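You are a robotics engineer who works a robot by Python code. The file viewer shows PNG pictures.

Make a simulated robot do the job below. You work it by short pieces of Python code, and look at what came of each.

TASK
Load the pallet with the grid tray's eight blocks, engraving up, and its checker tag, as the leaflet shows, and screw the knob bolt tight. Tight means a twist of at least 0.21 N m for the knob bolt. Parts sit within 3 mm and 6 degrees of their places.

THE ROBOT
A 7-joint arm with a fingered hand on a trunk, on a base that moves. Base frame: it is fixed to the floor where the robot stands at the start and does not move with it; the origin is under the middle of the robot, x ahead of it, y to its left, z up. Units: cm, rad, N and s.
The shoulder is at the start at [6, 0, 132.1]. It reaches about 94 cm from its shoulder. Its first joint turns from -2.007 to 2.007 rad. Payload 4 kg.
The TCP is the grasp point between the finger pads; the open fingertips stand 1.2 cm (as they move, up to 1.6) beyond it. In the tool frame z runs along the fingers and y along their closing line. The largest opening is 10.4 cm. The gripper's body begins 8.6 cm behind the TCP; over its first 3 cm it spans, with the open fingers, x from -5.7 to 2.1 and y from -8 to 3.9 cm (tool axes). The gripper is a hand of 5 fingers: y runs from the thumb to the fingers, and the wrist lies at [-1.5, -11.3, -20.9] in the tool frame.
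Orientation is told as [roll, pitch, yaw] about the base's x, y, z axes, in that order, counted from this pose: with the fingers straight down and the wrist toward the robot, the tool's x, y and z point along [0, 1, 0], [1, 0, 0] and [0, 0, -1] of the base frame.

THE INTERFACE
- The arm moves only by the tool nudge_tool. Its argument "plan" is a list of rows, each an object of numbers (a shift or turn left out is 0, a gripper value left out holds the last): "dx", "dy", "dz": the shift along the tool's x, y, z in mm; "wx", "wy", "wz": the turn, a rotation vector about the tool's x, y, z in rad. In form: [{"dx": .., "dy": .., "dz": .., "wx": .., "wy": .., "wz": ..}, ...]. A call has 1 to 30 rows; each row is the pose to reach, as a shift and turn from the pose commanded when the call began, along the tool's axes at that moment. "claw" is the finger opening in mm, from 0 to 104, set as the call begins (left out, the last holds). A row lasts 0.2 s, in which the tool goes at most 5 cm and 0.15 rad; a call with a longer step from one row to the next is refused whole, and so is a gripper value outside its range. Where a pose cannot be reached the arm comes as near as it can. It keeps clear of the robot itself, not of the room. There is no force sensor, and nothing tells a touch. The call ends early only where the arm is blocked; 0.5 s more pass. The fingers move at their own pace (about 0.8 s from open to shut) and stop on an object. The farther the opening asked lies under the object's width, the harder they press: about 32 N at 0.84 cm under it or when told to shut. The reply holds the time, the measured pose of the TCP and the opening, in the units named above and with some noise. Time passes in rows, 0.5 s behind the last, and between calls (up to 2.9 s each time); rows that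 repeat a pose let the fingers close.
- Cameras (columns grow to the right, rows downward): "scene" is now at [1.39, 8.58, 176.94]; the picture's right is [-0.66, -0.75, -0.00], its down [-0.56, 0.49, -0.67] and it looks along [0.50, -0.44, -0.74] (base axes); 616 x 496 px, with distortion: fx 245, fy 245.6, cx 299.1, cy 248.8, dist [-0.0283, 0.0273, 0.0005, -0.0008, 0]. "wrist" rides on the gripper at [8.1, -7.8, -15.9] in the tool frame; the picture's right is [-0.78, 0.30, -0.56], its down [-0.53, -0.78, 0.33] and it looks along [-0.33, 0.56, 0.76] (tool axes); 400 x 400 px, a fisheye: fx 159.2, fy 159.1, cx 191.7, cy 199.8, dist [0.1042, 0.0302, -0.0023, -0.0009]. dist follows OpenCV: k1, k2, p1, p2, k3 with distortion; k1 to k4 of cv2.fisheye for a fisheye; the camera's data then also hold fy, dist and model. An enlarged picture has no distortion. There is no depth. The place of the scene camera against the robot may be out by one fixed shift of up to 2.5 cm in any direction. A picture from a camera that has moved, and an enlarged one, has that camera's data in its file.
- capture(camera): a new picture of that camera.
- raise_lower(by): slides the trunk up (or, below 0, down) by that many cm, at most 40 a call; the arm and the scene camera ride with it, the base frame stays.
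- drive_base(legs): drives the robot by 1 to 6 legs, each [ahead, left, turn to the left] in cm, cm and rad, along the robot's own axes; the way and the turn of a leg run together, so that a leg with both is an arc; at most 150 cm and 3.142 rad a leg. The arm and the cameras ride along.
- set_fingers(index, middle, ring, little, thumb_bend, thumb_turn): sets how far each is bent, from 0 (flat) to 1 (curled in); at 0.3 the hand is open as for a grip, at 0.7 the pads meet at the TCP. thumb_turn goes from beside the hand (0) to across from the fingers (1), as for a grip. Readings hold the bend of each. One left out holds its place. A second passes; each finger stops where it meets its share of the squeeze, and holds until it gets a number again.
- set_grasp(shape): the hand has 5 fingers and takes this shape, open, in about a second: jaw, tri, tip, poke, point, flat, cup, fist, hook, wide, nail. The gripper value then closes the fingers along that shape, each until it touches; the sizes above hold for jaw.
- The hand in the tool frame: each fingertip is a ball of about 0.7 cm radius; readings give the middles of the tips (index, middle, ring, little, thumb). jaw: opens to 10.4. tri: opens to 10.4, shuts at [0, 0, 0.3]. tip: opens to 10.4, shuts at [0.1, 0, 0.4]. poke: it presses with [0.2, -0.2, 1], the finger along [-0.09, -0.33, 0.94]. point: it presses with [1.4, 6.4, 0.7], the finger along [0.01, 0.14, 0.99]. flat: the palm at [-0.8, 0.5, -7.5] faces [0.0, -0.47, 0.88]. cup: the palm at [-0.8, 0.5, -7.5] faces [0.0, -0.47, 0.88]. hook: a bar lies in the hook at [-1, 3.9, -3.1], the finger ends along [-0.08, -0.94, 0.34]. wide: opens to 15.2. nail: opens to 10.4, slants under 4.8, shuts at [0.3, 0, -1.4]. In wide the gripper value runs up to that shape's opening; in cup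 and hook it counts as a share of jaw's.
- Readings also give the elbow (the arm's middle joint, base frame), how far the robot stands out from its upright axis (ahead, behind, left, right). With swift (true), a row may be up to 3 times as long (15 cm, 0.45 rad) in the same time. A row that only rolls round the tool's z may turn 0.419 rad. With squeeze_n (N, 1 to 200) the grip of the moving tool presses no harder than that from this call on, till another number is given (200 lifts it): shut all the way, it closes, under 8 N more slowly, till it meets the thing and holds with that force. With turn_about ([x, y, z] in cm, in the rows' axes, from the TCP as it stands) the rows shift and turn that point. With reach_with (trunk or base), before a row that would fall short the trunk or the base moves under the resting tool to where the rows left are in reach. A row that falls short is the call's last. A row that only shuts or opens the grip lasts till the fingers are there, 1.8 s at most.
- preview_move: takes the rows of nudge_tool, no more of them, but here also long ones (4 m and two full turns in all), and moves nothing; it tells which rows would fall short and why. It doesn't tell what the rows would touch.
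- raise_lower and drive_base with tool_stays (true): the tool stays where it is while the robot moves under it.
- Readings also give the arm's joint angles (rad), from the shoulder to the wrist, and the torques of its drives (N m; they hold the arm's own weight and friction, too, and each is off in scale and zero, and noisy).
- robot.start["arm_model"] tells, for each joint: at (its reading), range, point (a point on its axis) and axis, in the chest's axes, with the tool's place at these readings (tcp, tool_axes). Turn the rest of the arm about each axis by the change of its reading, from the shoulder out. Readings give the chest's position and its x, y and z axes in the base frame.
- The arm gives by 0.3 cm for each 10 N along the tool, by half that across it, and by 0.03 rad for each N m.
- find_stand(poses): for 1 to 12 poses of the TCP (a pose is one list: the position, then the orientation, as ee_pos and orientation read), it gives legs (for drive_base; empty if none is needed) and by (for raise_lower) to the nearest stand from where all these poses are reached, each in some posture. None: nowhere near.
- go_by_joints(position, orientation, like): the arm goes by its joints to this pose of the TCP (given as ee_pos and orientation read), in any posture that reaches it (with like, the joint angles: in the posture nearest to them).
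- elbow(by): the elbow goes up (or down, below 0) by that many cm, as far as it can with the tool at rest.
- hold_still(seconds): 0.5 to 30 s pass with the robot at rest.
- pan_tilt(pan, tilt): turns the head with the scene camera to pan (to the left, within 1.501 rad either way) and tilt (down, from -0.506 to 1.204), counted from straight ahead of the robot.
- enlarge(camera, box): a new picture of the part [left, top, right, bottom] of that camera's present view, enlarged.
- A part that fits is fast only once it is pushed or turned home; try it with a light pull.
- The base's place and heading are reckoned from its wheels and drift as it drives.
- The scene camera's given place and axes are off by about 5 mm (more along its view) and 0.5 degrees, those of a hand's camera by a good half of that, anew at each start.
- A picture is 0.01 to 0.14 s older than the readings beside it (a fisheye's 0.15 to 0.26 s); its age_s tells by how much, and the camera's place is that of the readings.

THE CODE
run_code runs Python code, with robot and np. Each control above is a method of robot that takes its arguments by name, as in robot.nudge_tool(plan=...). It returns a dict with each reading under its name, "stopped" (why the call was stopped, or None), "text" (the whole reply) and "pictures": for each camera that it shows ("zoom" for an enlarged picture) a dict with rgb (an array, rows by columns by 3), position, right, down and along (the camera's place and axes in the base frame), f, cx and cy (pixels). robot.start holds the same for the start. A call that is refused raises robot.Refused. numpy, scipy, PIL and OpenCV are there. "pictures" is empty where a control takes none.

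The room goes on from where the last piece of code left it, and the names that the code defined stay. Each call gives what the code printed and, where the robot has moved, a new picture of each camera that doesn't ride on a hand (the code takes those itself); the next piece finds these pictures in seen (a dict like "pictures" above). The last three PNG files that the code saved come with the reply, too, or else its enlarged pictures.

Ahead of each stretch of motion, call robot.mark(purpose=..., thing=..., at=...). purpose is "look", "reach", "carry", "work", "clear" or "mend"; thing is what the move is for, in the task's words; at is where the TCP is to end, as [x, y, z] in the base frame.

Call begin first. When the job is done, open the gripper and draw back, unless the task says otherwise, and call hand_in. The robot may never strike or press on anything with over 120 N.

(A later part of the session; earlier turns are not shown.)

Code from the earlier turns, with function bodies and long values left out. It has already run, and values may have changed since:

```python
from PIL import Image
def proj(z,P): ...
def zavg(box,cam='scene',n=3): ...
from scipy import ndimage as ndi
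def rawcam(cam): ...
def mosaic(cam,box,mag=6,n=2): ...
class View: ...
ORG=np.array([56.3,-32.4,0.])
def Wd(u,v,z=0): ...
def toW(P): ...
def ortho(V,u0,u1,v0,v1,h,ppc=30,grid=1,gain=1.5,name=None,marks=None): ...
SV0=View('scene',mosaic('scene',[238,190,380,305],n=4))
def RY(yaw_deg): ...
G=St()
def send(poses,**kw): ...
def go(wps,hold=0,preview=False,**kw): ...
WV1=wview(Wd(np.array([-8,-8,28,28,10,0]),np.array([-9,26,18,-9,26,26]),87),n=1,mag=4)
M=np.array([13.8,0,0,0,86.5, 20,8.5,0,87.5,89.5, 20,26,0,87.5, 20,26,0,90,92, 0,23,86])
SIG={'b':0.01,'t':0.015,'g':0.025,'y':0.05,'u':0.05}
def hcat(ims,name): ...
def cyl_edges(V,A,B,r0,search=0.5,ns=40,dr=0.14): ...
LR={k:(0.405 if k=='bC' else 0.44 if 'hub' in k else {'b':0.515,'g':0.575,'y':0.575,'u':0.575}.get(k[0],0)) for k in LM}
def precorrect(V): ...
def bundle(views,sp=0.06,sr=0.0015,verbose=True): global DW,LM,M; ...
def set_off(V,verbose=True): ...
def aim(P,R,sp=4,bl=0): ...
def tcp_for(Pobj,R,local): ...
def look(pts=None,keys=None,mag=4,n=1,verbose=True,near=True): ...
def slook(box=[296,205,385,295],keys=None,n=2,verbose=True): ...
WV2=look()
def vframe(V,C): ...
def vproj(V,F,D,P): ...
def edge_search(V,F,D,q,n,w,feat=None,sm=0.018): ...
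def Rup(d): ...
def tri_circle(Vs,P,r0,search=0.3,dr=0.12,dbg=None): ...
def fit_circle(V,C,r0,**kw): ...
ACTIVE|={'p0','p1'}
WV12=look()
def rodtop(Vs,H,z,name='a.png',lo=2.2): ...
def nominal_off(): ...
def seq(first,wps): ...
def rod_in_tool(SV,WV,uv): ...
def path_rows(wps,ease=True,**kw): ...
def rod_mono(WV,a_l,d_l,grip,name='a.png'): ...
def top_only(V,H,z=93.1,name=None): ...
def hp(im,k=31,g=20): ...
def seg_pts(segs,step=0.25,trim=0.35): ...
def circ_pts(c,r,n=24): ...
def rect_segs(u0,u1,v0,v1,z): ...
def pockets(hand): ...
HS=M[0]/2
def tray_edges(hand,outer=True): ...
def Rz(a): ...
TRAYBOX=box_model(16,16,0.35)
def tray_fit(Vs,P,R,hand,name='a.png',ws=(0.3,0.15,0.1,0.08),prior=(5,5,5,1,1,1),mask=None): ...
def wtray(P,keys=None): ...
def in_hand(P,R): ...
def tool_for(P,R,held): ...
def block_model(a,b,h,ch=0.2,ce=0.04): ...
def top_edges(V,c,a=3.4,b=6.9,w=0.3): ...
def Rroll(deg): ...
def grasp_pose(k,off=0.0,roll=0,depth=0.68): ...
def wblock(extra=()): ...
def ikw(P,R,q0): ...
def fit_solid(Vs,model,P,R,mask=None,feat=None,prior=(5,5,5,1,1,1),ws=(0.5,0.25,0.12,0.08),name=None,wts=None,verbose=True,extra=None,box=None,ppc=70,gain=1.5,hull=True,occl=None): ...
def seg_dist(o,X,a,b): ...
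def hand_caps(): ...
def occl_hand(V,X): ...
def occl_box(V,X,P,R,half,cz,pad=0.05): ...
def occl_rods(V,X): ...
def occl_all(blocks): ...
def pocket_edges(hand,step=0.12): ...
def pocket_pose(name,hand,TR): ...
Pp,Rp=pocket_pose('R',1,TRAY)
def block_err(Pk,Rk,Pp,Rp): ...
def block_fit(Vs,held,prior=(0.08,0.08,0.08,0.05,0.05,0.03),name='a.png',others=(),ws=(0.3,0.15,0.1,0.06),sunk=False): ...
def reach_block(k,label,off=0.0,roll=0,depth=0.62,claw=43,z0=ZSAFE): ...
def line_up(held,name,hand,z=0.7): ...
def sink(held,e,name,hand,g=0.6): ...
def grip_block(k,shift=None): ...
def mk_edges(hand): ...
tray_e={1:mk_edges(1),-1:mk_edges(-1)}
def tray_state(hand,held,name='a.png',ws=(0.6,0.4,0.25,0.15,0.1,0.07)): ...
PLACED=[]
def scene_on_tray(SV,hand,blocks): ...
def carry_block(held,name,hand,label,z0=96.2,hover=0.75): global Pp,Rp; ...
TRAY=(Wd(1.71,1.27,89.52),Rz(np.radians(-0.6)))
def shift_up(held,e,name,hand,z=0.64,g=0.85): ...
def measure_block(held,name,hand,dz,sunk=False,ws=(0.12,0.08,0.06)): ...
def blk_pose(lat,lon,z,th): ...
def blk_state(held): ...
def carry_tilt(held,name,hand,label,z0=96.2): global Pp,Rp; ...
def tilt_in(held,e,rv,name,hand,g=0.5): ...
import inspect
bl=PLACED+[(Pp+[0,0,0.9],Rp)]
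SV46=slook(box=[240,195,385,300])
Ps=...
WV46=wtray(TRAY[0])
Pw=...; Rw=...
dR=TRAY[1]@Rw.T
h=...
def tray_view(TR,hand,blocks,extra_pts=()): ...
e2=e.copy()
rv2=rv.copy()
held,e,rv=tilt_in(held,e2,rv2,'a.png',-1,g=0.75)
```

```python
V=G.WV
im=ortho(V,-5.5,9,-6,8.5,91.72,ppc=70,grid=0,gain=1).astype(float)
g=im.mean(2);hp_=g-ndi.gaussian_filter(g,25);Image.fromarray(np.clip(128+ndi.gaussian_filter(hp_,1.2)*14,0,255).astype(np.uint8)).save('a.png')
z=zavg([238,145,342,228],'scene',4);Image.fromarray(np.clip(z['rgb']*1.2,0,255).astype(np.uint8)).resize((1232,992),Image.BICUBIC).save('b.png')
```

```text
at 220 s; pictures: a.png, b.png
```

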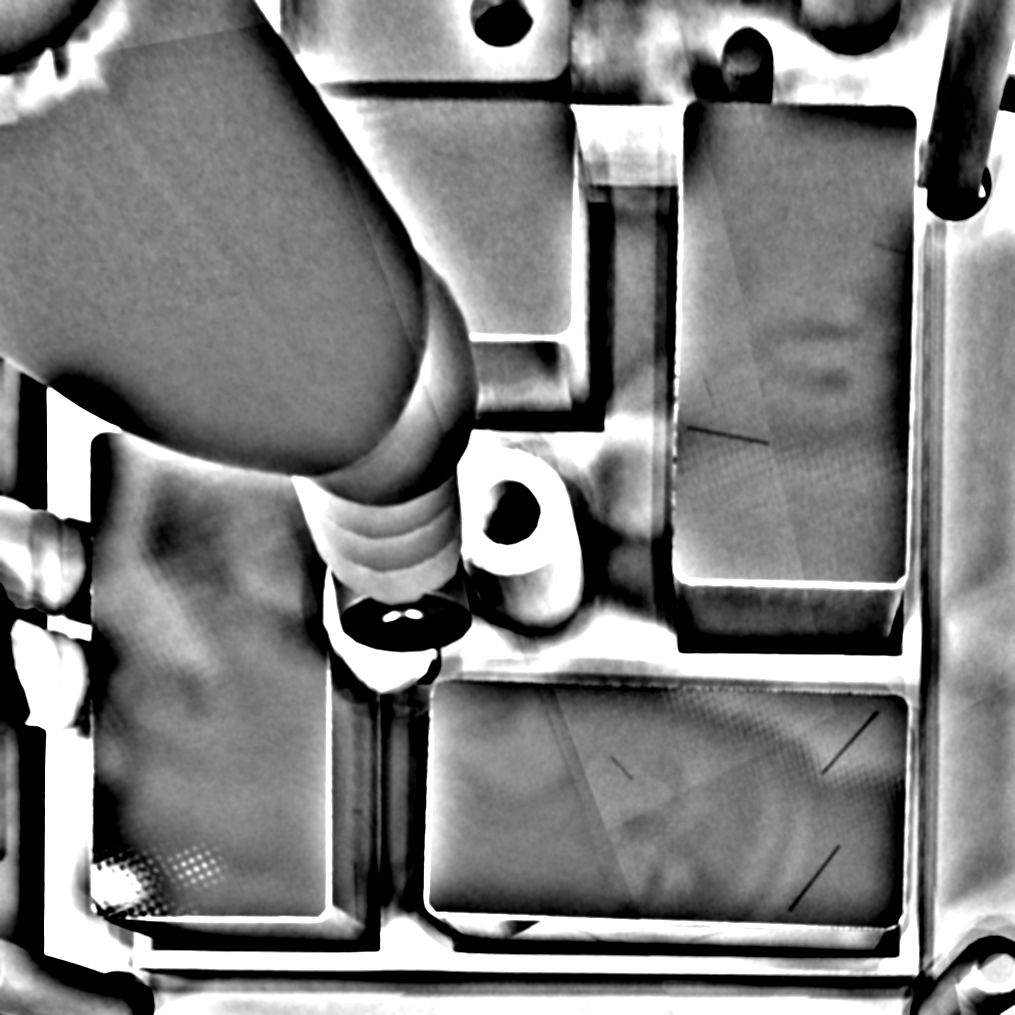

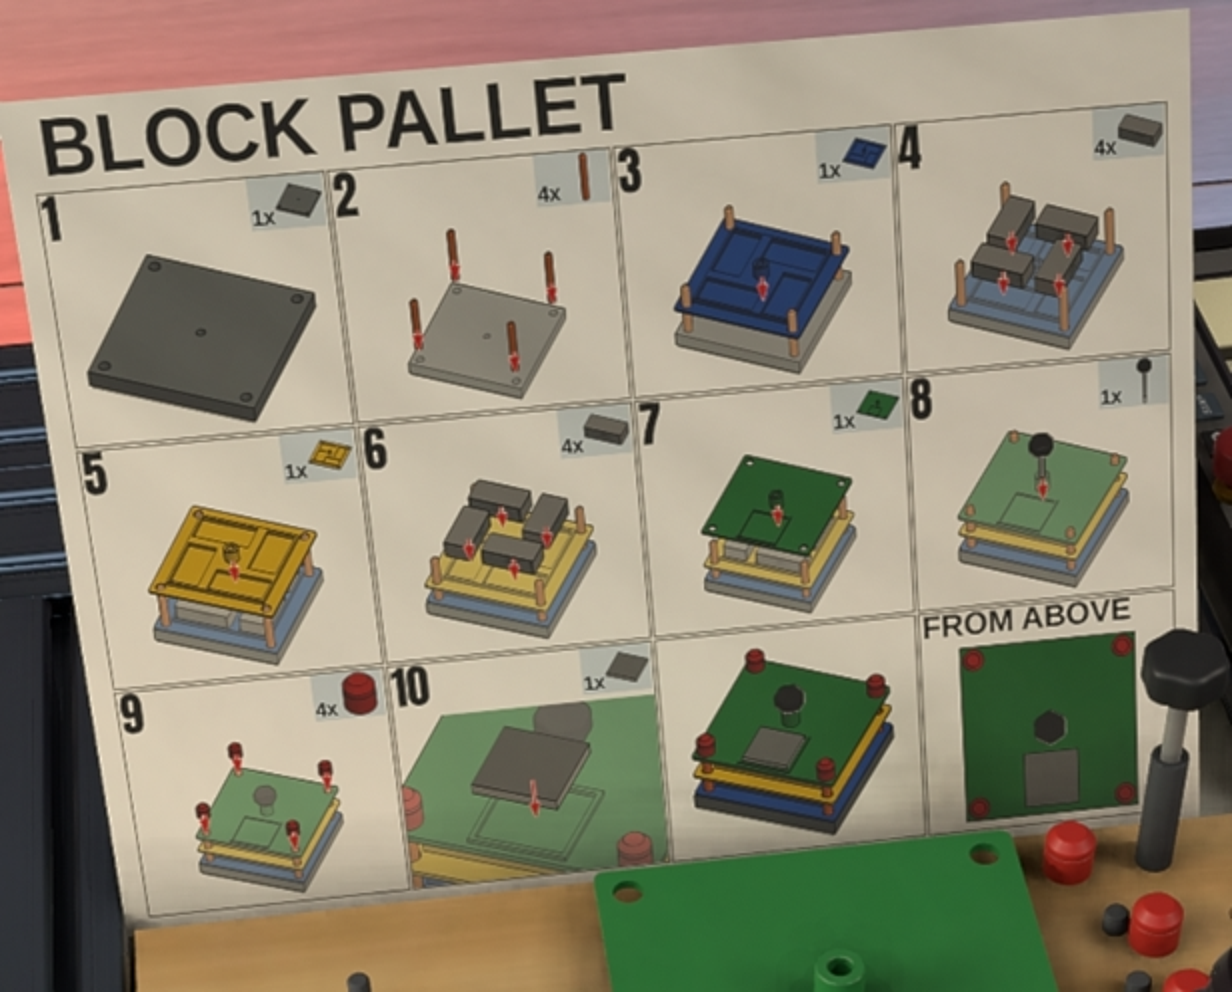

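```python
PLACED=PLACED+[(Pp.copy(),Rp.copy())]
parts=[seg_pts(rect_segs(-7.98,7.98,-7.98,7.98,0),step=0.2,trim=0.6),circ_pts((0,0,1.96),0.46,30),circ_pts((0,0,1.93),0.89,40)]+[circ_pts((i*HS,j*HS,0),0.575,30) for i in(-1,1) for j in(-1,1)]
tray_e[0]=(np.vstack([p[0] for p in parts]),np.vstack([p[1] for p in parts]))
print({k:toW(LM[k]).round(3) for k in LM},HS)
Pl0=np.mean([LM[k] for k in('gFL','gFR','gBL','gBR')],0);Rl0=Rz(-0.004) if False else None
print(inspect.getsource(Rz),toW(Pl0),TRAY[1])
nominal_off();G.off=Wd(-0.12,0.26,0.24)-ORG
R=RY(50);Pg=tcp_for(LM['ghub']-[0,0,0.35],R,[0.03,0.1,0])
robot.mark(purpose='clear',thing='block 8',at=(G.P+[0,0,4.5]).round(1).tolist())
first=[(G.P+[0,0,-0.03],G.R),(G.P+[0,0,-0.02],G.R),(G.P+[0,0,0.08],G.R)]
up=G.P.copy();up[2]=96.0;hi=Pg.copy();hi[2]=95.0
poses=seq(first,[(up,G.R,2.6,1.6),aim(hi,R,4.4,3.0),aim(Pg+[0,0,2.2],R,2.5),aim(Pg+[0,0,0.1],R,1.1)])
print(len(poses),[toW(p[0]).round(1).tolist() for p in poses])
```

```text
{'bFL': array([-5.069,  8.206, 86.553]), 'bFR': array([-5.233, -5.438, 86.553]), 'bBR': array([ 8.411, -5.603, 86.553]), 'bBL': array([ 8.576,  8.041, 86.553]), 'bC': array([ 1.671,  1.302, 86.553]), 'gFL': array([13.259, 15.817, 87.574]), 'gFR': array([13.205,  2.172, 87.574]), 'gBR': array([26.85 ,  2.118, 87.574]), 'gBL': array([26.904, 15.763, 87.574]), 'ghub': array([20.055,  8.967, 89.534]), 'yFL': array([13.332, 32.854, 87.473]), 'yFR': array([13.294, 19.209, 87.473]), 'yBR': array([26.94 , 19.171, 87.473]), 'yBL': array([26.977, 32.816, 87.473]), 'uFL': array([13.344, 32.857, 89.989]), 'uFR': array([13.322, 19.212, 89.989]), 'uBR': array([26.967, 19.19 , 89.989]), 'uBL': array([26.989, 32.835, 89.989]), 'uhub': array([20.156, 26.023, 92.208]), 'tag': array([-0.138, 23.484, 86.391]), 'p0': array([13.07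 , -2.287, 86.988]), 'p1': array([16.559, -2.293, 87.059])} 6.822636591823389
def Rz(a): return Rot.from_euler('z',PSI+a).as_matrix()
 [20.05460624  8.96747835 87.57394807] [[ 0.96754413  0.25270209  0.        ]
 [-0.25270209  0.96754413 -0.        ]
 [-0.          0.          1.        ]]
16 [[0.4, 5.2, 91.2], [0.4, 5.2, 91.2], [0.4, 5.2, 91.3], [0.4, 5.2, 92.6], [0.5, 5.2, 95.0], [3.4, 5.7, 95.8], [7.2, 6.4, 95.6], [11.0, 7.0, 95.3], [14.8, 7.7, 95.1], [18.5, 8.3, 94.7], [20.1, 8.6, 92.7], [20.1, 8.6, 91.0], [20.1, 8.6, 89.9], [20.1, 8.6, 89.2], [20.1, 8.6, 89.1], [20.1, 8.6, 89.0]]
at 220 s; pictures: scene
```

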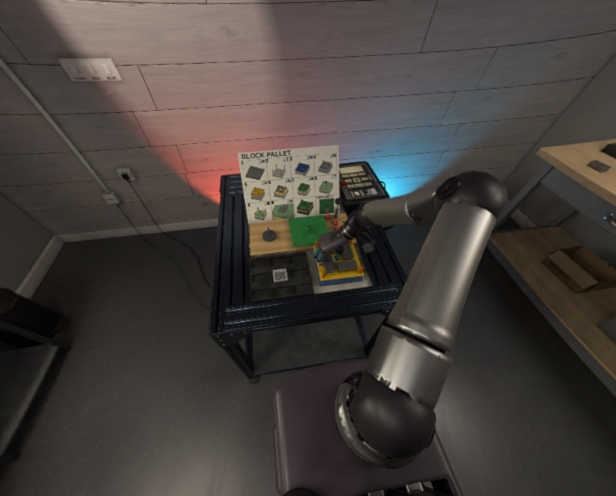

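```python
robot.mark(purpose='reach',thing='green lid',at=Pg.round(1).tolist())
r=send(poses,claw=40)
WV47=look(pts=[LM[k] for k in ACTIVE if k[0] in 'gp'])
Pl,Rl=fit_solid([WV47],TRAYBOX,Pl0,Rz(-0.004),extra=tray_e[0],hull=False,ws=(0.3,0.15,0.1,0.07),occl=occl_hand,prior=(1,1,0.003,1e-4,1e-4,0.05),name='a.png',ppc=40,box=0.5)
print('hub top in tool',in_hand(Pl+[0,0,1.96],Rl)[0].round(3))
```

```text
t 224.3 W [20.13  8.86 89.31] read-cmd(W) [-0.    0.25  0.27] rot [ 0.003  0.002 -0.001] w 4.03 stopped None
  tips [[0.9, 2.76, 0.34], [-0.89, 2.66, 0.41], [0.03, -2.81, 0.29]] q [0.33, 1.344, 0.375, 0.885, 0.356, 0.684, -1.419] chest z 122.09
wrist reg [ 0.089   0.0717  0.2238  0.0008 -0.0014  0.0001] {'gFL': 0.013, 'gFR': 0.003, 'ghub': 0.009}
tool W [20.073  8.936 89.502] off W [-0.061  0.324  0.459] rot off [ 0.0025  0.0028 -0.0019]
fit W [20.044  8.983 87.575] up [ 0. -0.  1.] yaw -0.17 med res [0.013] inl [0.97] n [346]
hub top in tool [ 0.052  0.017 -0.033]
at 224 s; pictures: scene, a.png
```

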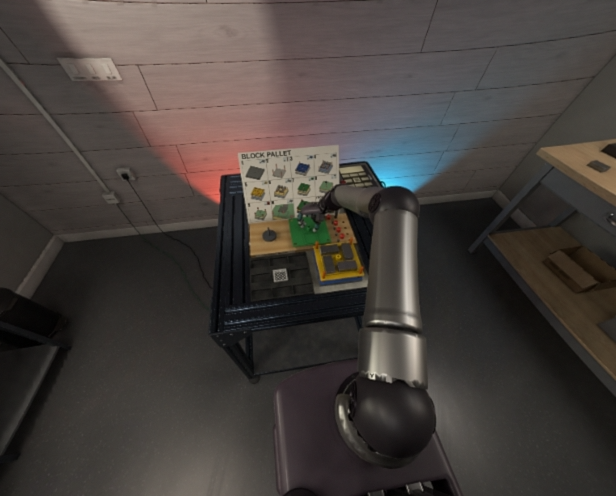

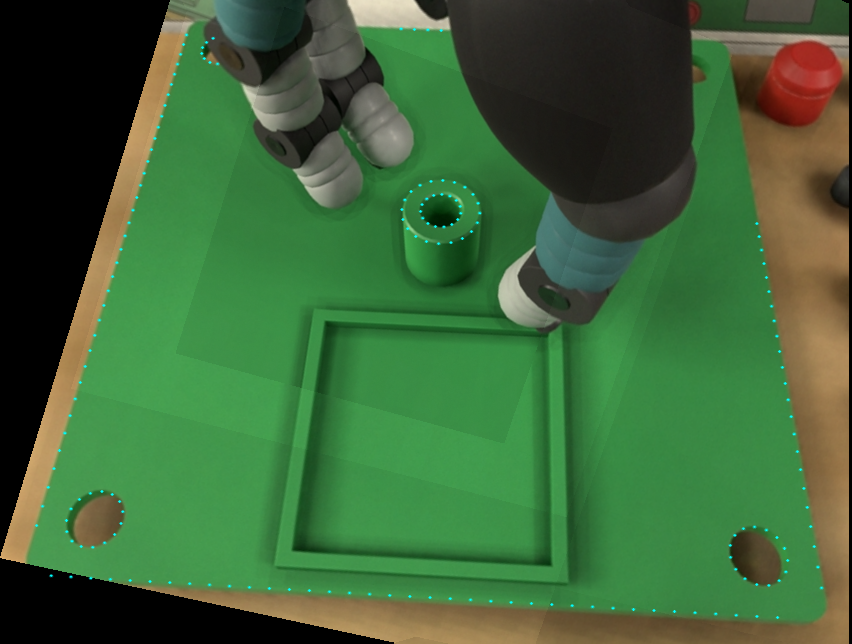

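```python
w=rawcam('wrist')
pts=[Wd(u,v,z) for u,v,z in((13,-5.5,86),(13,-1,88),(28,-6,86),(28,0,86),(26.8,-4.6,97.5),(13,-8,86),(24,-8,86))]
q=proj(w,np.array(pts));print(q.round())
T=mosaic('wrist',[q[:,0].min()-8,q[:,1].min()-8,q[:,0].max()+8,q[:,1].max()+8],5,2)
WV47b=View('wrist',T);WV47b.p,WV47b.R=WV47.p.copy(),WV47.R.copy();print(len(T),WV47b.p0,WV47.p0)
ortho(WV47b,10,34,-11,3,87.5,ppc=40,name='a.png')
Image.fromarray(w['rgb']).resize((1000,1000),Image.BICUBIC).save('b.png')
SV47=slook(box=[290,200,385,300]);ortho(SV47,-8,30,-10,12,91.7,ppc=28,name='c.png');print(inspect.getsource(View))
```

```text
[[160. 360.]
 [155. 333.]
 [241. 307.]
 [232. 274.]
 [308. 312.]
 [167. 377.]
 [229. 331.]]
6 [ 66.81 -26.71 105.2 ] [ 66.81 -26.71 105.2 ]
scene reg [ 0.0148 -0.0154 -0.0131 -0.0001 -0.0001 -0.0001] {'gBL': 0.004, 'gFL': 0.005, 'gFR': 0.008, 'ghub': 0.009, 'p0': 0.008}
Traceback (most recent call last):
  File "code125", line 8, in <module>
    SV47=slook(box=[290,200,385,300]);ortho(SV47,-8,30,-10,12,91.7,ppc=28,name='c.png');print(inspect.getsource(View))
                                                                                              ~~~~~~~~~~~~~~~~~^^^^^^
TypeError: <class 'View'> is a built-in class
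at 224 s; pictures: a.png, b.png, c.png
```

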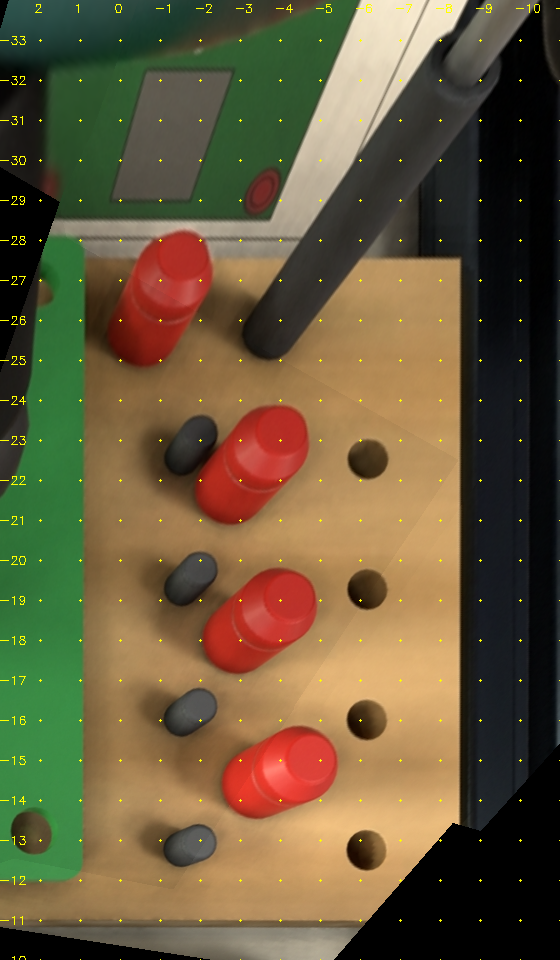

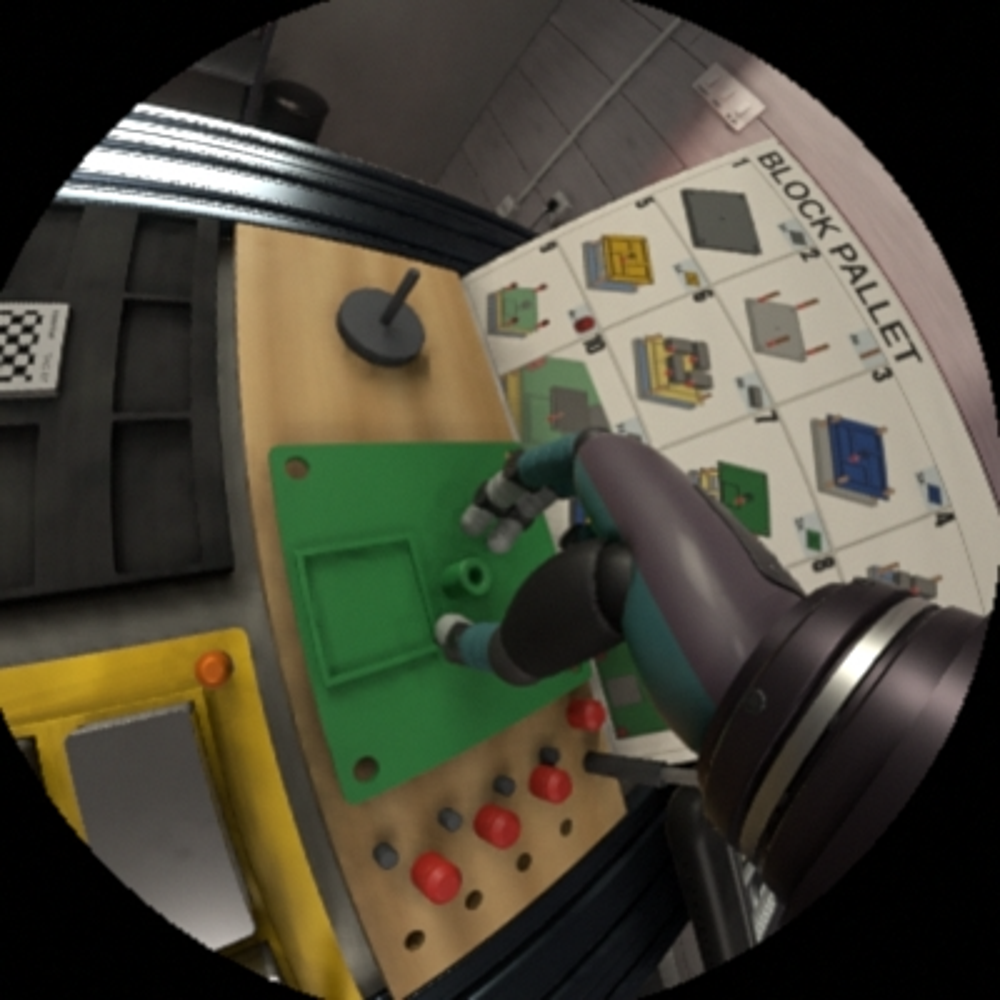

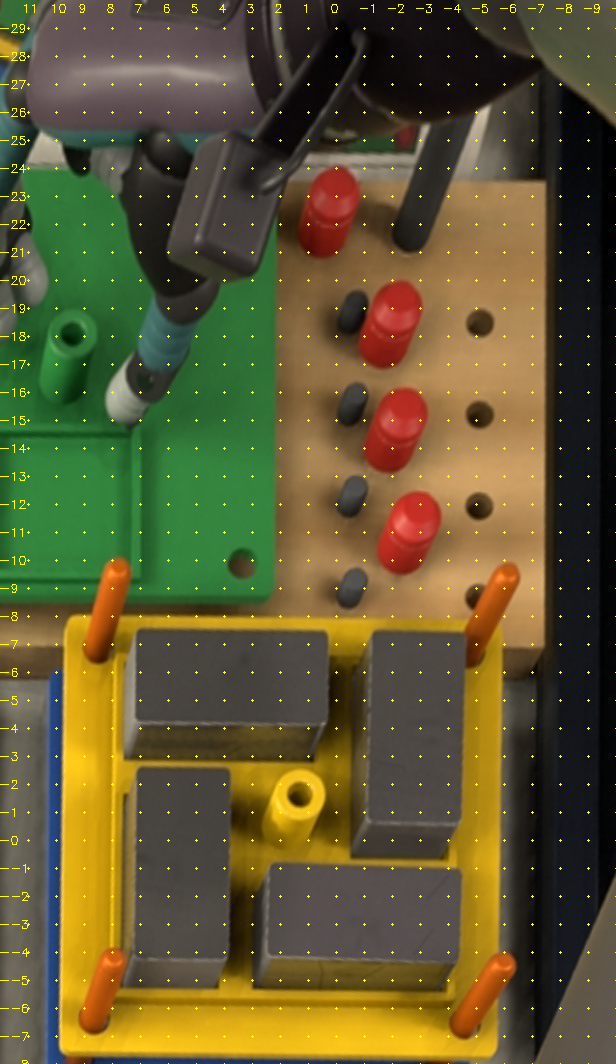

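```python
views={k:v for k,v in globals().items() if (k.startswith('WV') or k.startswith('SV')) and hasattr(v,'sample')}
def seen_in(P,keys=None):
    return [k for k,V in views.items() if (keys is None or k in keys) and V.sample(P+np.array([[1,1,0],[-1,1,0],[1,-1,0],[-1,-1,0]])*0.8)[1].all()]
for i,u in enumerate((13.0,16.53,20.04,23.55)):
    P=Wd(u,-7.3,86.3);ks=seen_in(P);print(i,ks)
for k in ('WV47b','WV46','WV25','WV20','WV12','WV29','WV30','WV41','SV47','SV0'): print(k,toW(views[k].p).round(1))
print(SIG,LR)
```

```text
0 ['SV0', 'WV0', 'WV1', 'SV1', 'WV2', 'SV2', 'WV3', 'SV3', 'WV4', 'SV4', 'WV5', 'SV5', 'WV6', 'SV6', 'WV7', 'SV7', 'SV8', 'WV9', 'WV10', 'SV10', 'SV11', 'WV11', 'SV12', 'WV13', 'SV13', 'WV14', 'SV14', 'WV15', 'SV15', 'WV16', 'SV16', 'WV17', 'SV17', 'WV18', 'SV18', 'WV19', 'SV19', 'WV20', 'SV20', 'WV21', 'SV21', 'WV22', 'SV22', 'WV23', 'SV23', 'WV24', 'SV24', 'WV25', 'SV25', 'WV26', 'SV26', 'WV27', 'SV27', 'SV28', 'SV30', 'WV31', 'SV31', 'WV31b', 'SV31b', 'WV32', 'SV32', 'WV33', 'SV33', 'WV34', 'SV34', 'WV35', 'WV36', 'SV37', 'SV38', 'SV39', 'SV40', 'WV42', 'SV42', 'WV43', 'SV43', 'WV44', 'SV44', 'SV45', 'SV46', 'WV46', 'WV47b', 'SV47']
1 ['SV0', 'WV0', 'WV1', 'SV1', 'WV2', 'SV2', 'WV3', 'SV3', 'WV4', 'SV4', 'WV5', 'SV5', 'WV6', 'SV6', 'WV7', 'SV7', 'SV8', 'WV9', 'WV10', 'SV10', 'SV11', 'WV11', 'WV12', 'SV12', 'WV13', 'SV13', 'WV14', 'SV14', 'WV15', 'SV15', 'WV16', 'SV16', 'WV17', 'SV17', 'WV18', 'SV18', 'WV19', 'SV19', 'WV20', 'SV20', 'WV21', 'SV21', 'WV22', 'SV22', 'WV23', 'SV23', 'WV24', 'SV24', 'WV25', 'SV25', 'WV26', 'SV26', 'WV27', 'SV27', 'SV28', 'SV30', 'WV31', 'SV31', 'WV31b', 'SV31b', 'WV32', 'SV32', 'WV33', 'SV33', 'WV34', 'SV34', 'WV35', 'WV36', 'SV37', 'SV38', 'SV39', 'SV40', 'WV42', 'SV42', 'WV43', 'SV43', 'WV44', 'SV44', 'SV45', 'SV46',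 'WV46', 'WV47b', 'SV47']
2 ['SV0', 'WV0', 'WV1', 'SV1', 'WV2', 'SV2', 'WV3', 'SV3', 'WV4', 'SV4', 'WV5', 'SV5', 'WV6', 'SV6', 'WV7', 'SV7', 'SV8', 'WV9', 'WV10', 'SV10', 'SV11', 'WV11', 'WV12', 'SV12', 'WV13', 'SV13', 'WV14', 'SV14', 'WV15', 'SV15', 'WV16', 'SV16', 'WV17', 'SV17', 'WV18', 'SV18', 'WV19', 'SV19', 'WV20', 'SV20', 'WV21', 'SV21', 'WV22', 'SV22', 'WV23', 'SV23', 'WV24', 'SV24', 'WV25', 'SV25', 'WV26', 'SV26', 'SV27', 'SV28', 'SV30', 'WV31', 'SV31', 'WV31b', 'SV31b', 'WV32', 'SV32', 'WV33', 'SV33', 'WV34', 'SV34', 'WV35', 'WV36', 'SV37', 'SV38', 'SV39', 'SV40', 'WV42', 'SV42', 'WV43', 'SV43', 'WV44', 'SV44', 'SV45', 'SV46', 'WV46', 'WV47', 'WV47b', 'SV47']
3 ['SV0', 'WV0', 'WV1', 'SV1', 'WV2', 'SV2', 'WV3', 'SV3', 'WV4', 'WV5', 'WV6', 'WV7', 'WV9', 'WV10', 'SV11', 'WV11', 'WV12', 'SV12', 'WV13', 'SV13', 'WV14', 'SV14', 'WV15', 'SV15', 'WV16', 'SV16', 'WV17', 'SV17', 'WV18', 'SV18', 'WV19', 'SV19', 'WV20', 'SV20', 'WV21', 'SV21', 'WV22', 'SV22', 'WV23', 'SV23', 'WV24', 'SV24', 'WV25', 'SV25', 'WV26', 'SV26', 'SV27', 'SV28', 'SV30', 'WV31', 'SV31', 'WV31b', 'SV31b', 'WV32', 'SV32', 'WV33', 'SV33', 'WV34', 'SV34', 'WV35', 'WV36', 'SV37', 'SV38', 'SV39', 'SV40', 'WV42', 'SV42', 'WV43', 'SV43', 'WV44', 'SV44', 'SV45', 'SV46', 'WV46', 'WV47', 'WV47b', 'SV47']
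WV47b [  8.9   8.4 105.1]
WV46 [ -7.1  -1.9 108.2]
WV25 [ 21.2   3.5 107.5]
WV20 [  9.1  -6.5 108.1]
WV12 [  5.5  -8.7 110.3]
WV29 [  9.   25.5 107.5]
WV30 [  9.   25.4 107.5]
WV41 [  8.9  25.7 104.9]
SV47 [-49.5  24.  165.1]
SV0 [-49.8  23.7 165.2]
{'b': 0.01, 't': 0.015, 'g': 0.025, 'y': 0.05, 'u': 0.05, 'p': 0.03, 'h': 0.02, 'r': 0.02} {'bFL': 0.515, 'bFR': 0.515, 'bBR': 0.515, 'bBL': 0.515, 'bC': 0.405, 'gFL': 0.575, 'gFR': 0.575, 'gBR': 0.575, 'gBL': 0.575, 'ghub': 0.44, 'yFL': 0.575, 'yFR': 0.575, 'yBR': 0.575, 'yBL': 0.575, 'uFL': 0.575, 'uFR': 0.575, 'uBR': 0.575, 'uBL': 0.575, 'uhub': 0.44, 'tag': 0, 'p0': 0.425, 'p1': 0.425}
at 224 s; pictures: none, as the robot has not moved
```

```python
good=[views[k] for k in('SV37','SV47','SV45','WV47b','WV25','WV26','WV20','WV21','WV24','WV31','WV42','WV46','WV35','WV36')]
HH=[]
for i,u in enumerate((13.0,16.53,20.04,23.55)):
    HH.append(tri_circle(good,Wd(u,-7.3,86.3),0.55,search=0.3,dr=0.06))
print('pegs')
PG=[tri_circle(good+[SV0,WV1,WV2,WV12],Wd(u,-2.29,87.02),0.425,search=0.2,dr=0.05) for u in(13.07,16.56,20.05,23.55)]
print('rod tops')
RT=[]
for k in('bFL','bFR','bBR','bBL'):
    RT.append(tri_circle([SV47,SV46,WV46,G.WV],LM[k]+[0,0,6.58],0.29,search=0.25,dr=0.06))
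ims=[ortho(V,toW(LM[k])[0]-1.2,toW(LM[k])[0]+1.2,toW(LM[k])[1]-1.2,toW(LM[k])[1]+1.2,93.13,ppc=100,grid=0,marks=[toW(LM[k])[:2]]) for V in (SV47,) for k in('bFL','bFR','bBR','bBL')]
hcat(ims,'a.png')
ims=[ortho(V,toW(LM[k])[0]-1.2,toW(LM[k])[0]+1.2,toW(LM[k])[1]-1.2,toW(LM[k])[1]+1.2,93.13,ppc=100,grid=0,marks=[toW(LM[k])[:2]]) for V in (WV46,) for k in('bFL','bFR','bBR','bBL')]
hcat(ims,'b.png')
```

```text
[13.032 -7.311 86.16 ] r [0.538 0.54  0.54  0.542 0.535 0.536 0.539] res [0.011 0.052 0.026 0.005 0.01  0.009 0.021]
[16.549 -7.344 86.144] r [0.536 0.538 0.539 0.541 0.536 0.538 0.537 0.528 0.54 ] res [0.024 0.051 0.037 0.018 0.025 0.026 0.034 0.177 0.068]
[20.06  -7.327 86.164] r [0.535 0.537 0.536 0.542 0.559 0.561 0.538 0.538] res [0.009 0.047 0.026 0.004 0.011 0.011 0.03  0.042]
[23.582 -7.35  86.125] r [0.539 0.537 0.541 0.558 0.545 0.554 0.555 0.541 0.554 0.545] res [0.026 0.047 0.011 0.008 0.034 0.099 0.022 0.058 0.025 0.019]
pegs
[13.056 -2.28  87.043] r [0.431 0.436 0.429 0.433 0.431 0.425 0.425 0.425 0.444 0.436 0.433 0.434 0.43  0.425] res [0.    0.007 0.075 0.03  0.046 0.009 0.023 0.026 0.036 0.024 0.003 0.041 0.011 0.008]
[16.57  -2.3   87.033] r [0.429 0.43  0.43  0.433 0.432 0.434 0.43  0.428 0.429 0.423 0.43  0.426 0.425 0.425] res [0.018 0.016 0.089 0.03  0.084 0.146 0.023 0.032 0.014 0.059 0.02  0.019 0.029 0.022]
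[20.07  -2.3   87.053] r [0.427 0.428 0.427 0.424 0.44  0.428 0.427 0.423 0.423 0.428 0.431 0.42 ] res [0.002 0.005 0.047 0.012 0.079 0.024 0.024 0.023 0.031 0.033 0.05  0.004]
[23.604 -2.321 87.03 ] r [0.432 0.434 0.428 0.429 0.435 0.426 0.423 0.423 0.419 0.433 0.434 0.431 0.423 0.431 0.43 ] res [0.029 0.033 0.101 0.014 0.07  0.032 0.022 0.023 0.064 0.029 0.032 0.029 0.002 0.089 0.044]
rod tops
[-5.046  8.206 93.24 ] r [0.275 0.304 0.272 0.267] res [0.04  0.05  0.031 0.054]
[-5.135 -5.553 93.037] r [0.298 0.294 0.302 0.292] res [0.037 0.05  0.017 0.031]
[ 8.531 -5.586 93.153] r [0.279 0.283 0.3  ] res [0.046 0.053 0.016]
[-19.702  15.806 128.236] r [0.314 0.311] res [0.033 0.033]
at 224 s; pictures: a.png, b.png
```

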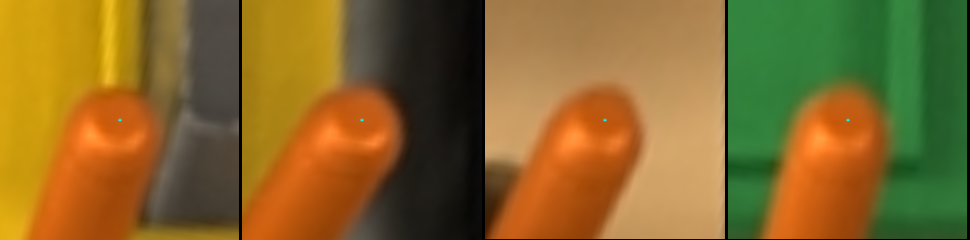

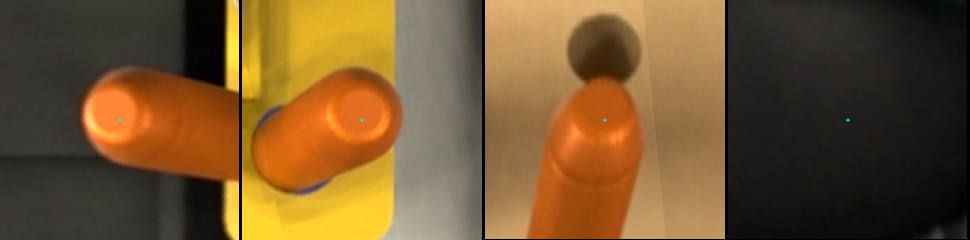

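```python
for i in range(4):
    LM['h%d'%i]=Wd(13.035+3.513*i,-7.315-0.01*i,86.15);LR['h%d'%i]=0.538
    LM['p%d'%i]=Wd(13.058+3.511*i,-2.283-0.01*i,87.04);LR['p%d'%i]=0.428
SIG['p']=0.02
LID0=(Pl.copy(),Rl.copy())
dP=G.Rt@np.array([0.02,-0.06,0])+[0,0,-0.24]
robot.mark(purpose='reach',thing='green lid',at=(G.P+G.off+dP).round(1).tolist())
r=send([(G.P+dP*0.8,G.R),(G.P+dP,G.R)],claw=29)
top=G.P+[0,0,7.0]
robot.mark(purpose='carry',thing='green lid',at=(top+G.off).round(1).tolist())
r=send(seq([(G.P,G.R),(G.P+[0,0,0.1],G.R)],[(G.P+[0,0,1.0],G.R,0.5,0),(top,G.R,1.5)]),claw=0,squeeze_n=12)
ACTIVE={'tag'}|{'h%d'%i for i in range(4)}|{'p%d'%i for i in range(4)}
held=(np.array([0.03,0.1,1.96-0.3]),G.Rt.T@Rl)
Pe=G.P+G.off+G.roff@G.R@held[0]
WV48=wtray(Pe)
Pw,Rw=fit_solid([WV48],TRAYBOX,G.Pt+G.Rt@held[0],G.Rt@held[1],extra=tray_e[0],hull=False,ws=(0.6,0.4,0.25,0.15,0.1,0.07),occl=occl_hand,name='a.png',ppc=40,box=0.5)
held=in_hand(Pw,Rw);print(held[0].round(3))
```

```text
t 225.2 W [19.88  8.71 89.04] read-cmd(W) [-0.2   0.13  0.24] rot [ 0.003  0.002 -0.001] w 2.7 stopped None
  tips [[0.86, 1.92, 0.36], [-0.89, 1.8, 0.32], [-0.01, -1.62, 0.22]] q [0.33, 1.349, 0.377, 0.885, 0.356, 0.682, -1.422] chest z 122.09
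t 228.5 W [20.03  8.75 95.99] read-cmd(W) [-0.05  0.17  0.19] rot [ 0.003  0.002 -0.001] w 0.8 stopped None
  tips [[0.88, 0.94, 0.4], [-0.82, 1.27, 0.39], [0.08, -1.31, 0.29]] q [0.337, 1.206, 0.37, 0.946, 0.346, 0.744, -1.354] chest z 122.09
wrist reg [ 0.1174  0.0608 -0.0122  0.0009 -0.002   0.0006] {'h0': 0.006, 'h1': 0.004, 'h2': 0.002, 'h3': 0.006}
tool W [20.027  8.802 96.001] off W [-0.052  0.224  0.198] rot off [ 0.0013  0.0008 -0.0009]
fit W [19.961  8.843 94.651] up [0.0117 0.0092 0.9999] yaw -0.71 med res [0.005] inl [0.91] n [350]
[ 0.077 -0.011  1.35 ]
at 229 s; pictures: scene, a.png
```

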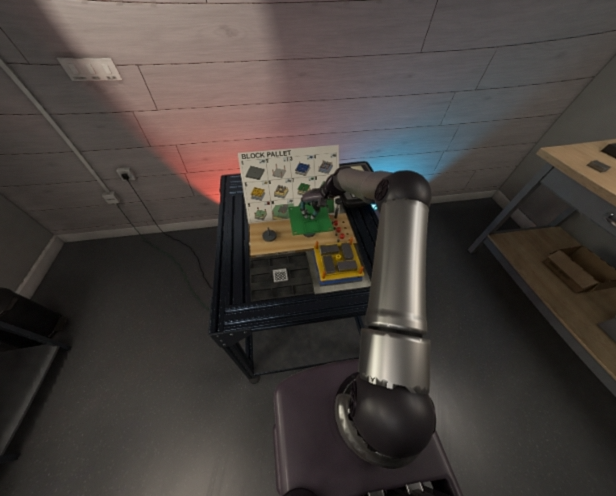

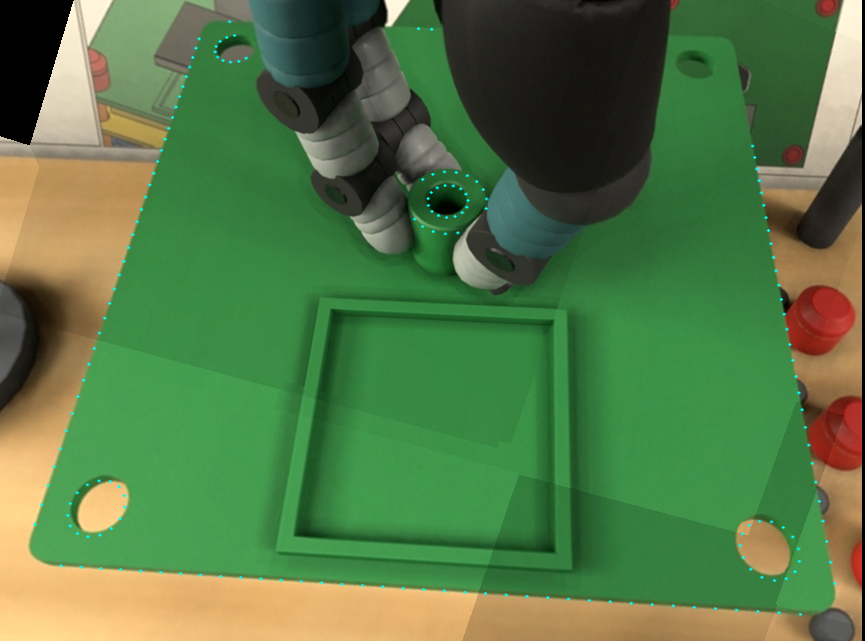

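```python
LIDC=Wd(1.69,1.29,92.08);LIDR=Rz(-0.012)
G.off=Wd(-0.08,0.22,0.2)-ORG
Pt_,Rt_=tool_for(LIDC+[0,0,2.05],LIDR,held)
robot.mark(purpose='carry',thing='green lid onto the rods',at=tool_for(LIDC,LIDR,held)[0].round(1).tolist())
d=(Pt_-G.Pt);d[2]=0;d/=np.linalg.norm(d)
r=go([(G.P+d*1.0+[0,0,0.15],G.R,1.0,0.3),aim(Pt_+[0,0,0.6]-d*2.0,Rt_,3.0,0.8),aim(Pt_,Rt_,1.0)])
def lid_state(held,name='a.png',ws=(0.4,0.25,0.15,0.1,0.07)):
    P=G.P+G.off+G.roff@G.R@held[0]
    WV=wtray(P);SV=slook(box=[240,195,385,300],verbose=True);ex=tray_e[0]
    Pw,Rw=fit_solid([WV],TRAYBOX,G.Pt+G.Rt@held[0],G.Rt@held[1],extra=ex,hull=False,ws=ws,occl=occl_hand,name=name,ppc=40,box=0.5)
    Ps,Rs=fit_solid([SV],TRAYBOX,Pw,Rw,extra=ex,hull=False,ws=(0.25,0.15,0.1,0.07),occl=occl_hand,prior=(1,1,0.003,0.01,0.01,0.05),name='b.png',ppc=36,box=0.5)
    print(' wrist - base',(toW(Pw)[:2]-M[1:3]).round(3),'scene - base',(toW(Ps)[:2]-M[1:3]).round(3),'base yaw %.2f'%np.degrees(M[3]))
    return WV,SV,Pw,Rw,Ps,Rs,in_hand(Pw,Rw)
WV49,SV49,Pw,Rw,Ps,Rs,h=lid_state(held);print(h[0].round(3))
```

```text
t 231.0 W [ 1.72  1.35 95.48] read-cmd(W) [-0.1   0.33  0.2 ] rot [ 0.     0.002 -0.003] w 0.84 stopped None
  tips [[0.88, 0.94, 0.4], [-0.9, 1.19, 0.4], [0.08, -1.31, 0.29]] q [0.812, 0.949, 0.557, 1.677, 0.44, 0.485, -1.756] chest z 122.17
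wrist reg [ 0.0114 -0.0171 -0.0069 -0.0003 -0.0001 -0.0003] {'tag': 0.001}
tool W [ 1.709  1.148 95.539] off W [-0.111  0.131  0.259] rot off [-0.0022  0.0003 -0.0037]
scene reg [-0.0031 -0.0036 -0.0013 -0.0001  0.0001 -0.0001] {'tag': 0.0}
fit W [ 1.662  1.206 94.214] up [-0.005   0.0123  0.9999] yaw -2.12 med res [0.004] inl [0.91] n [347]
fit W [ 1.658  1.37  94.214] up [-0.0164  0.0243  0.9996] yaw -2.96 med res [0.013] inl [0.92] n [349]
 wrist - base [-0.01  -0.095] scene - base [-0.014  0.069] base yaw -0.69
[ 0.083 -0.002  1.325]
at 231 s; pictures: scene, a.png, b.png
```

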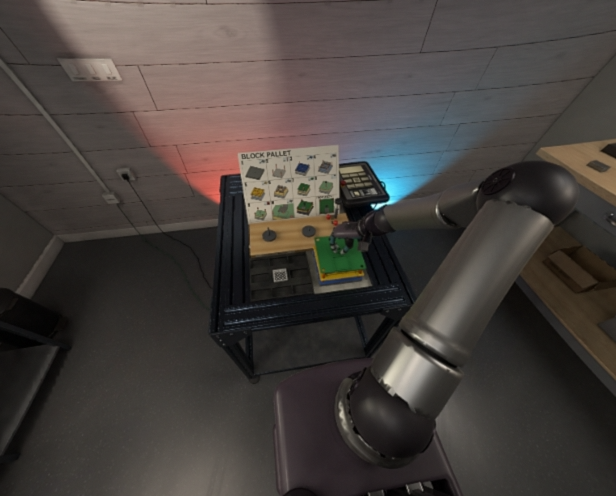

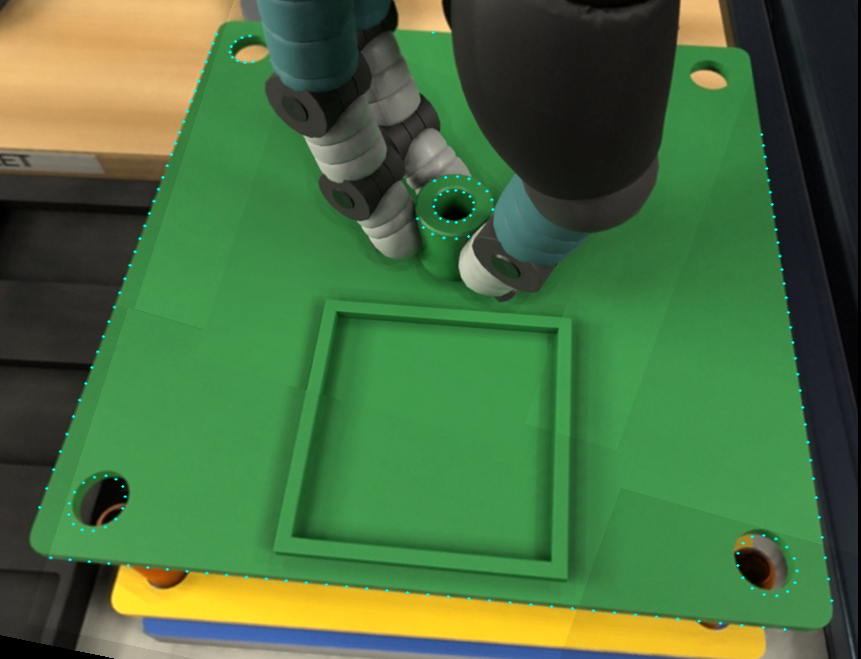

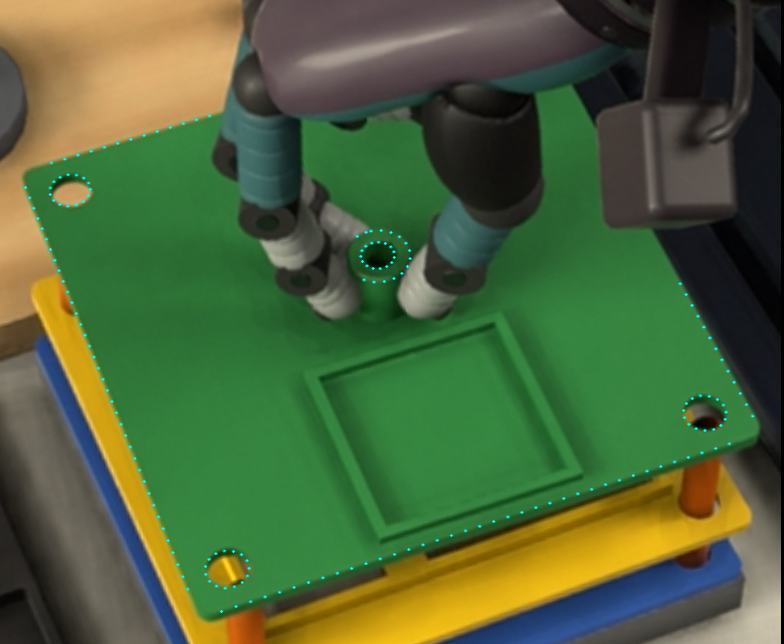

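```python
print(np.unique(TRAYBOX[:,2]),np.abs(TRAYBOX[:,:2]).max())
def line_in(V,A,B,w=0.2,feat=None,n=25):
    """edge near 3D segment A-B as seen in V: returns unit normal of the plane through the camera"""
    F,D=vframe(V,(A+B)/2);X=A+(B-A)*np.linspace(0,1,n)[:,None];q=vproj(V,F,D,X);t=q[-1]-q[0];t/=np.linalg.norm(t);nn=np.tile([t[1],-t[0]],(n,1))
    ts,s,ok=edge_search(V,F,D,q,nn,w,feat);return ts,s,ok
Pl,Rl=LID0
ims=[]
for V in (WV47,SV47,SV0,WV1):
    c=toW(Pl);ims.append(ortho(V,c[0]-8.3,c[0]-1,c[1]-3.6,c[1]+3.6,87.574+0.35,ppc=55,grid=0,gain=1.6,marks=[toW(seg_pts(rect_segs(-7.05,-1.85,-2.6,2.6,0.35),step=0.4)[0]@Rl.T+Pl)[:,:2]]))
hcat(ims,'a.png')
```

```text
[-0.35  0.  ] 8.0
at 231 s; pictures: a.png
```

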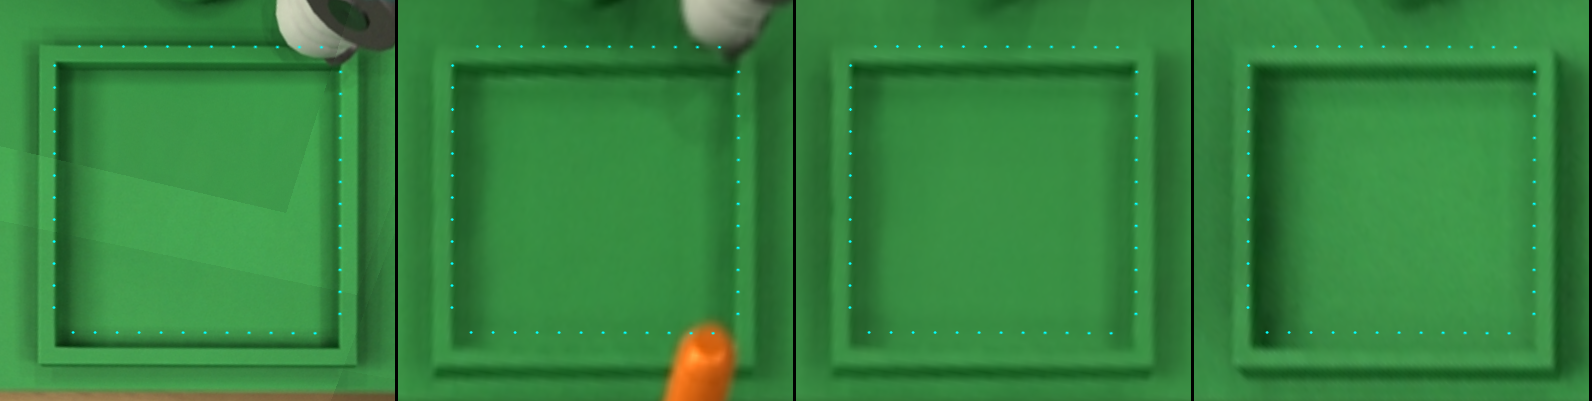

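```python
FC=-4.74
parts=[seg_pts(rect_segs(FC-2.58,FC+2.58,-2.58,2.58,0.35),step=0.12,trim=0.2),circ_pts((0,0,1.96),0.46,30),circ_pts((0,0,1.93),0.89,40)]+[circ_pts((i*HS,j*HS,0),0.575,50) for i in(-1,1) for j in(-1,1)]
tray_e[0]=(np.vstack([p[0] for p in parts]),np.vstack([p[1] for p in parts]))
nocorner=lambda m,j:~((np.abs(m[:,0])>7.3)&(np.abs(m[:,1])>7.3)&(np.maximum(np.abs(m[:,0]),np.abs(m[:,1]))>7.9))
def lid_fit(Vs,P,R,name=None,ws=(0.25,0.15,0.1,0.07),prior=(5,5,5,1,1,1)):
    return fit_solid(Vs,TRAYBOX,P,R,extra=tray_e[0],hull=True,ws=ws,occl=occl_hand,name=name,ppc=40,box=0.5,prior=prior,mask=nocorner)
Pw,Rw=lid_fit([WV49],Ps,Rs,'a.png');Ps,Rs=lid_fit([SV49],Pw,Rw,'b.png',prior=(1,1,0.003,0.01,0.01,0.05))
# where the rods are, sideways, in each view
for V in (SV49,WV49):
    o=[]
    for k in('bFL','bFR'):
        H=LM[k];e=cyl_edges(V,H+[0,0,3.6],H+[0,0,4.6],0.49,0.3);o.append((k,round(float((e[0]-H)@e[4]),3),round(float((e[1]-H)@e[4]),3),round(e[2],3)))
    print(o)
print(G.last['ee_pos'],toW(np.array(G.last['ee_pos'])))
```

```text
fit W [ 1.757  1.214 94.168] up [-0.0043  0.0148  0.9999] yaw -2.12 med res [0.004] inl [0.97] n [629]
fit W [ 1.681  1.312 94.168] up [-0.0146  0.0215  0.9997] yaw -3.01 med res [0.012] inl [0.96] n [606]
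[('bFL', -0.011, -0.002, np.float64(0.5)), ('bFR', -0.024, -0.024, np.float64(0.492))]
[('bFL', -0.015, -0.022, np.float64(0.448)), ('bFR', 0.163, 0.408, np.float64(0.515))]
[58.3, -31.51, 95.48] [ 1.72439952  1.34853487 95.48      ]
at 231 s; pictures: a.png, b.png
```

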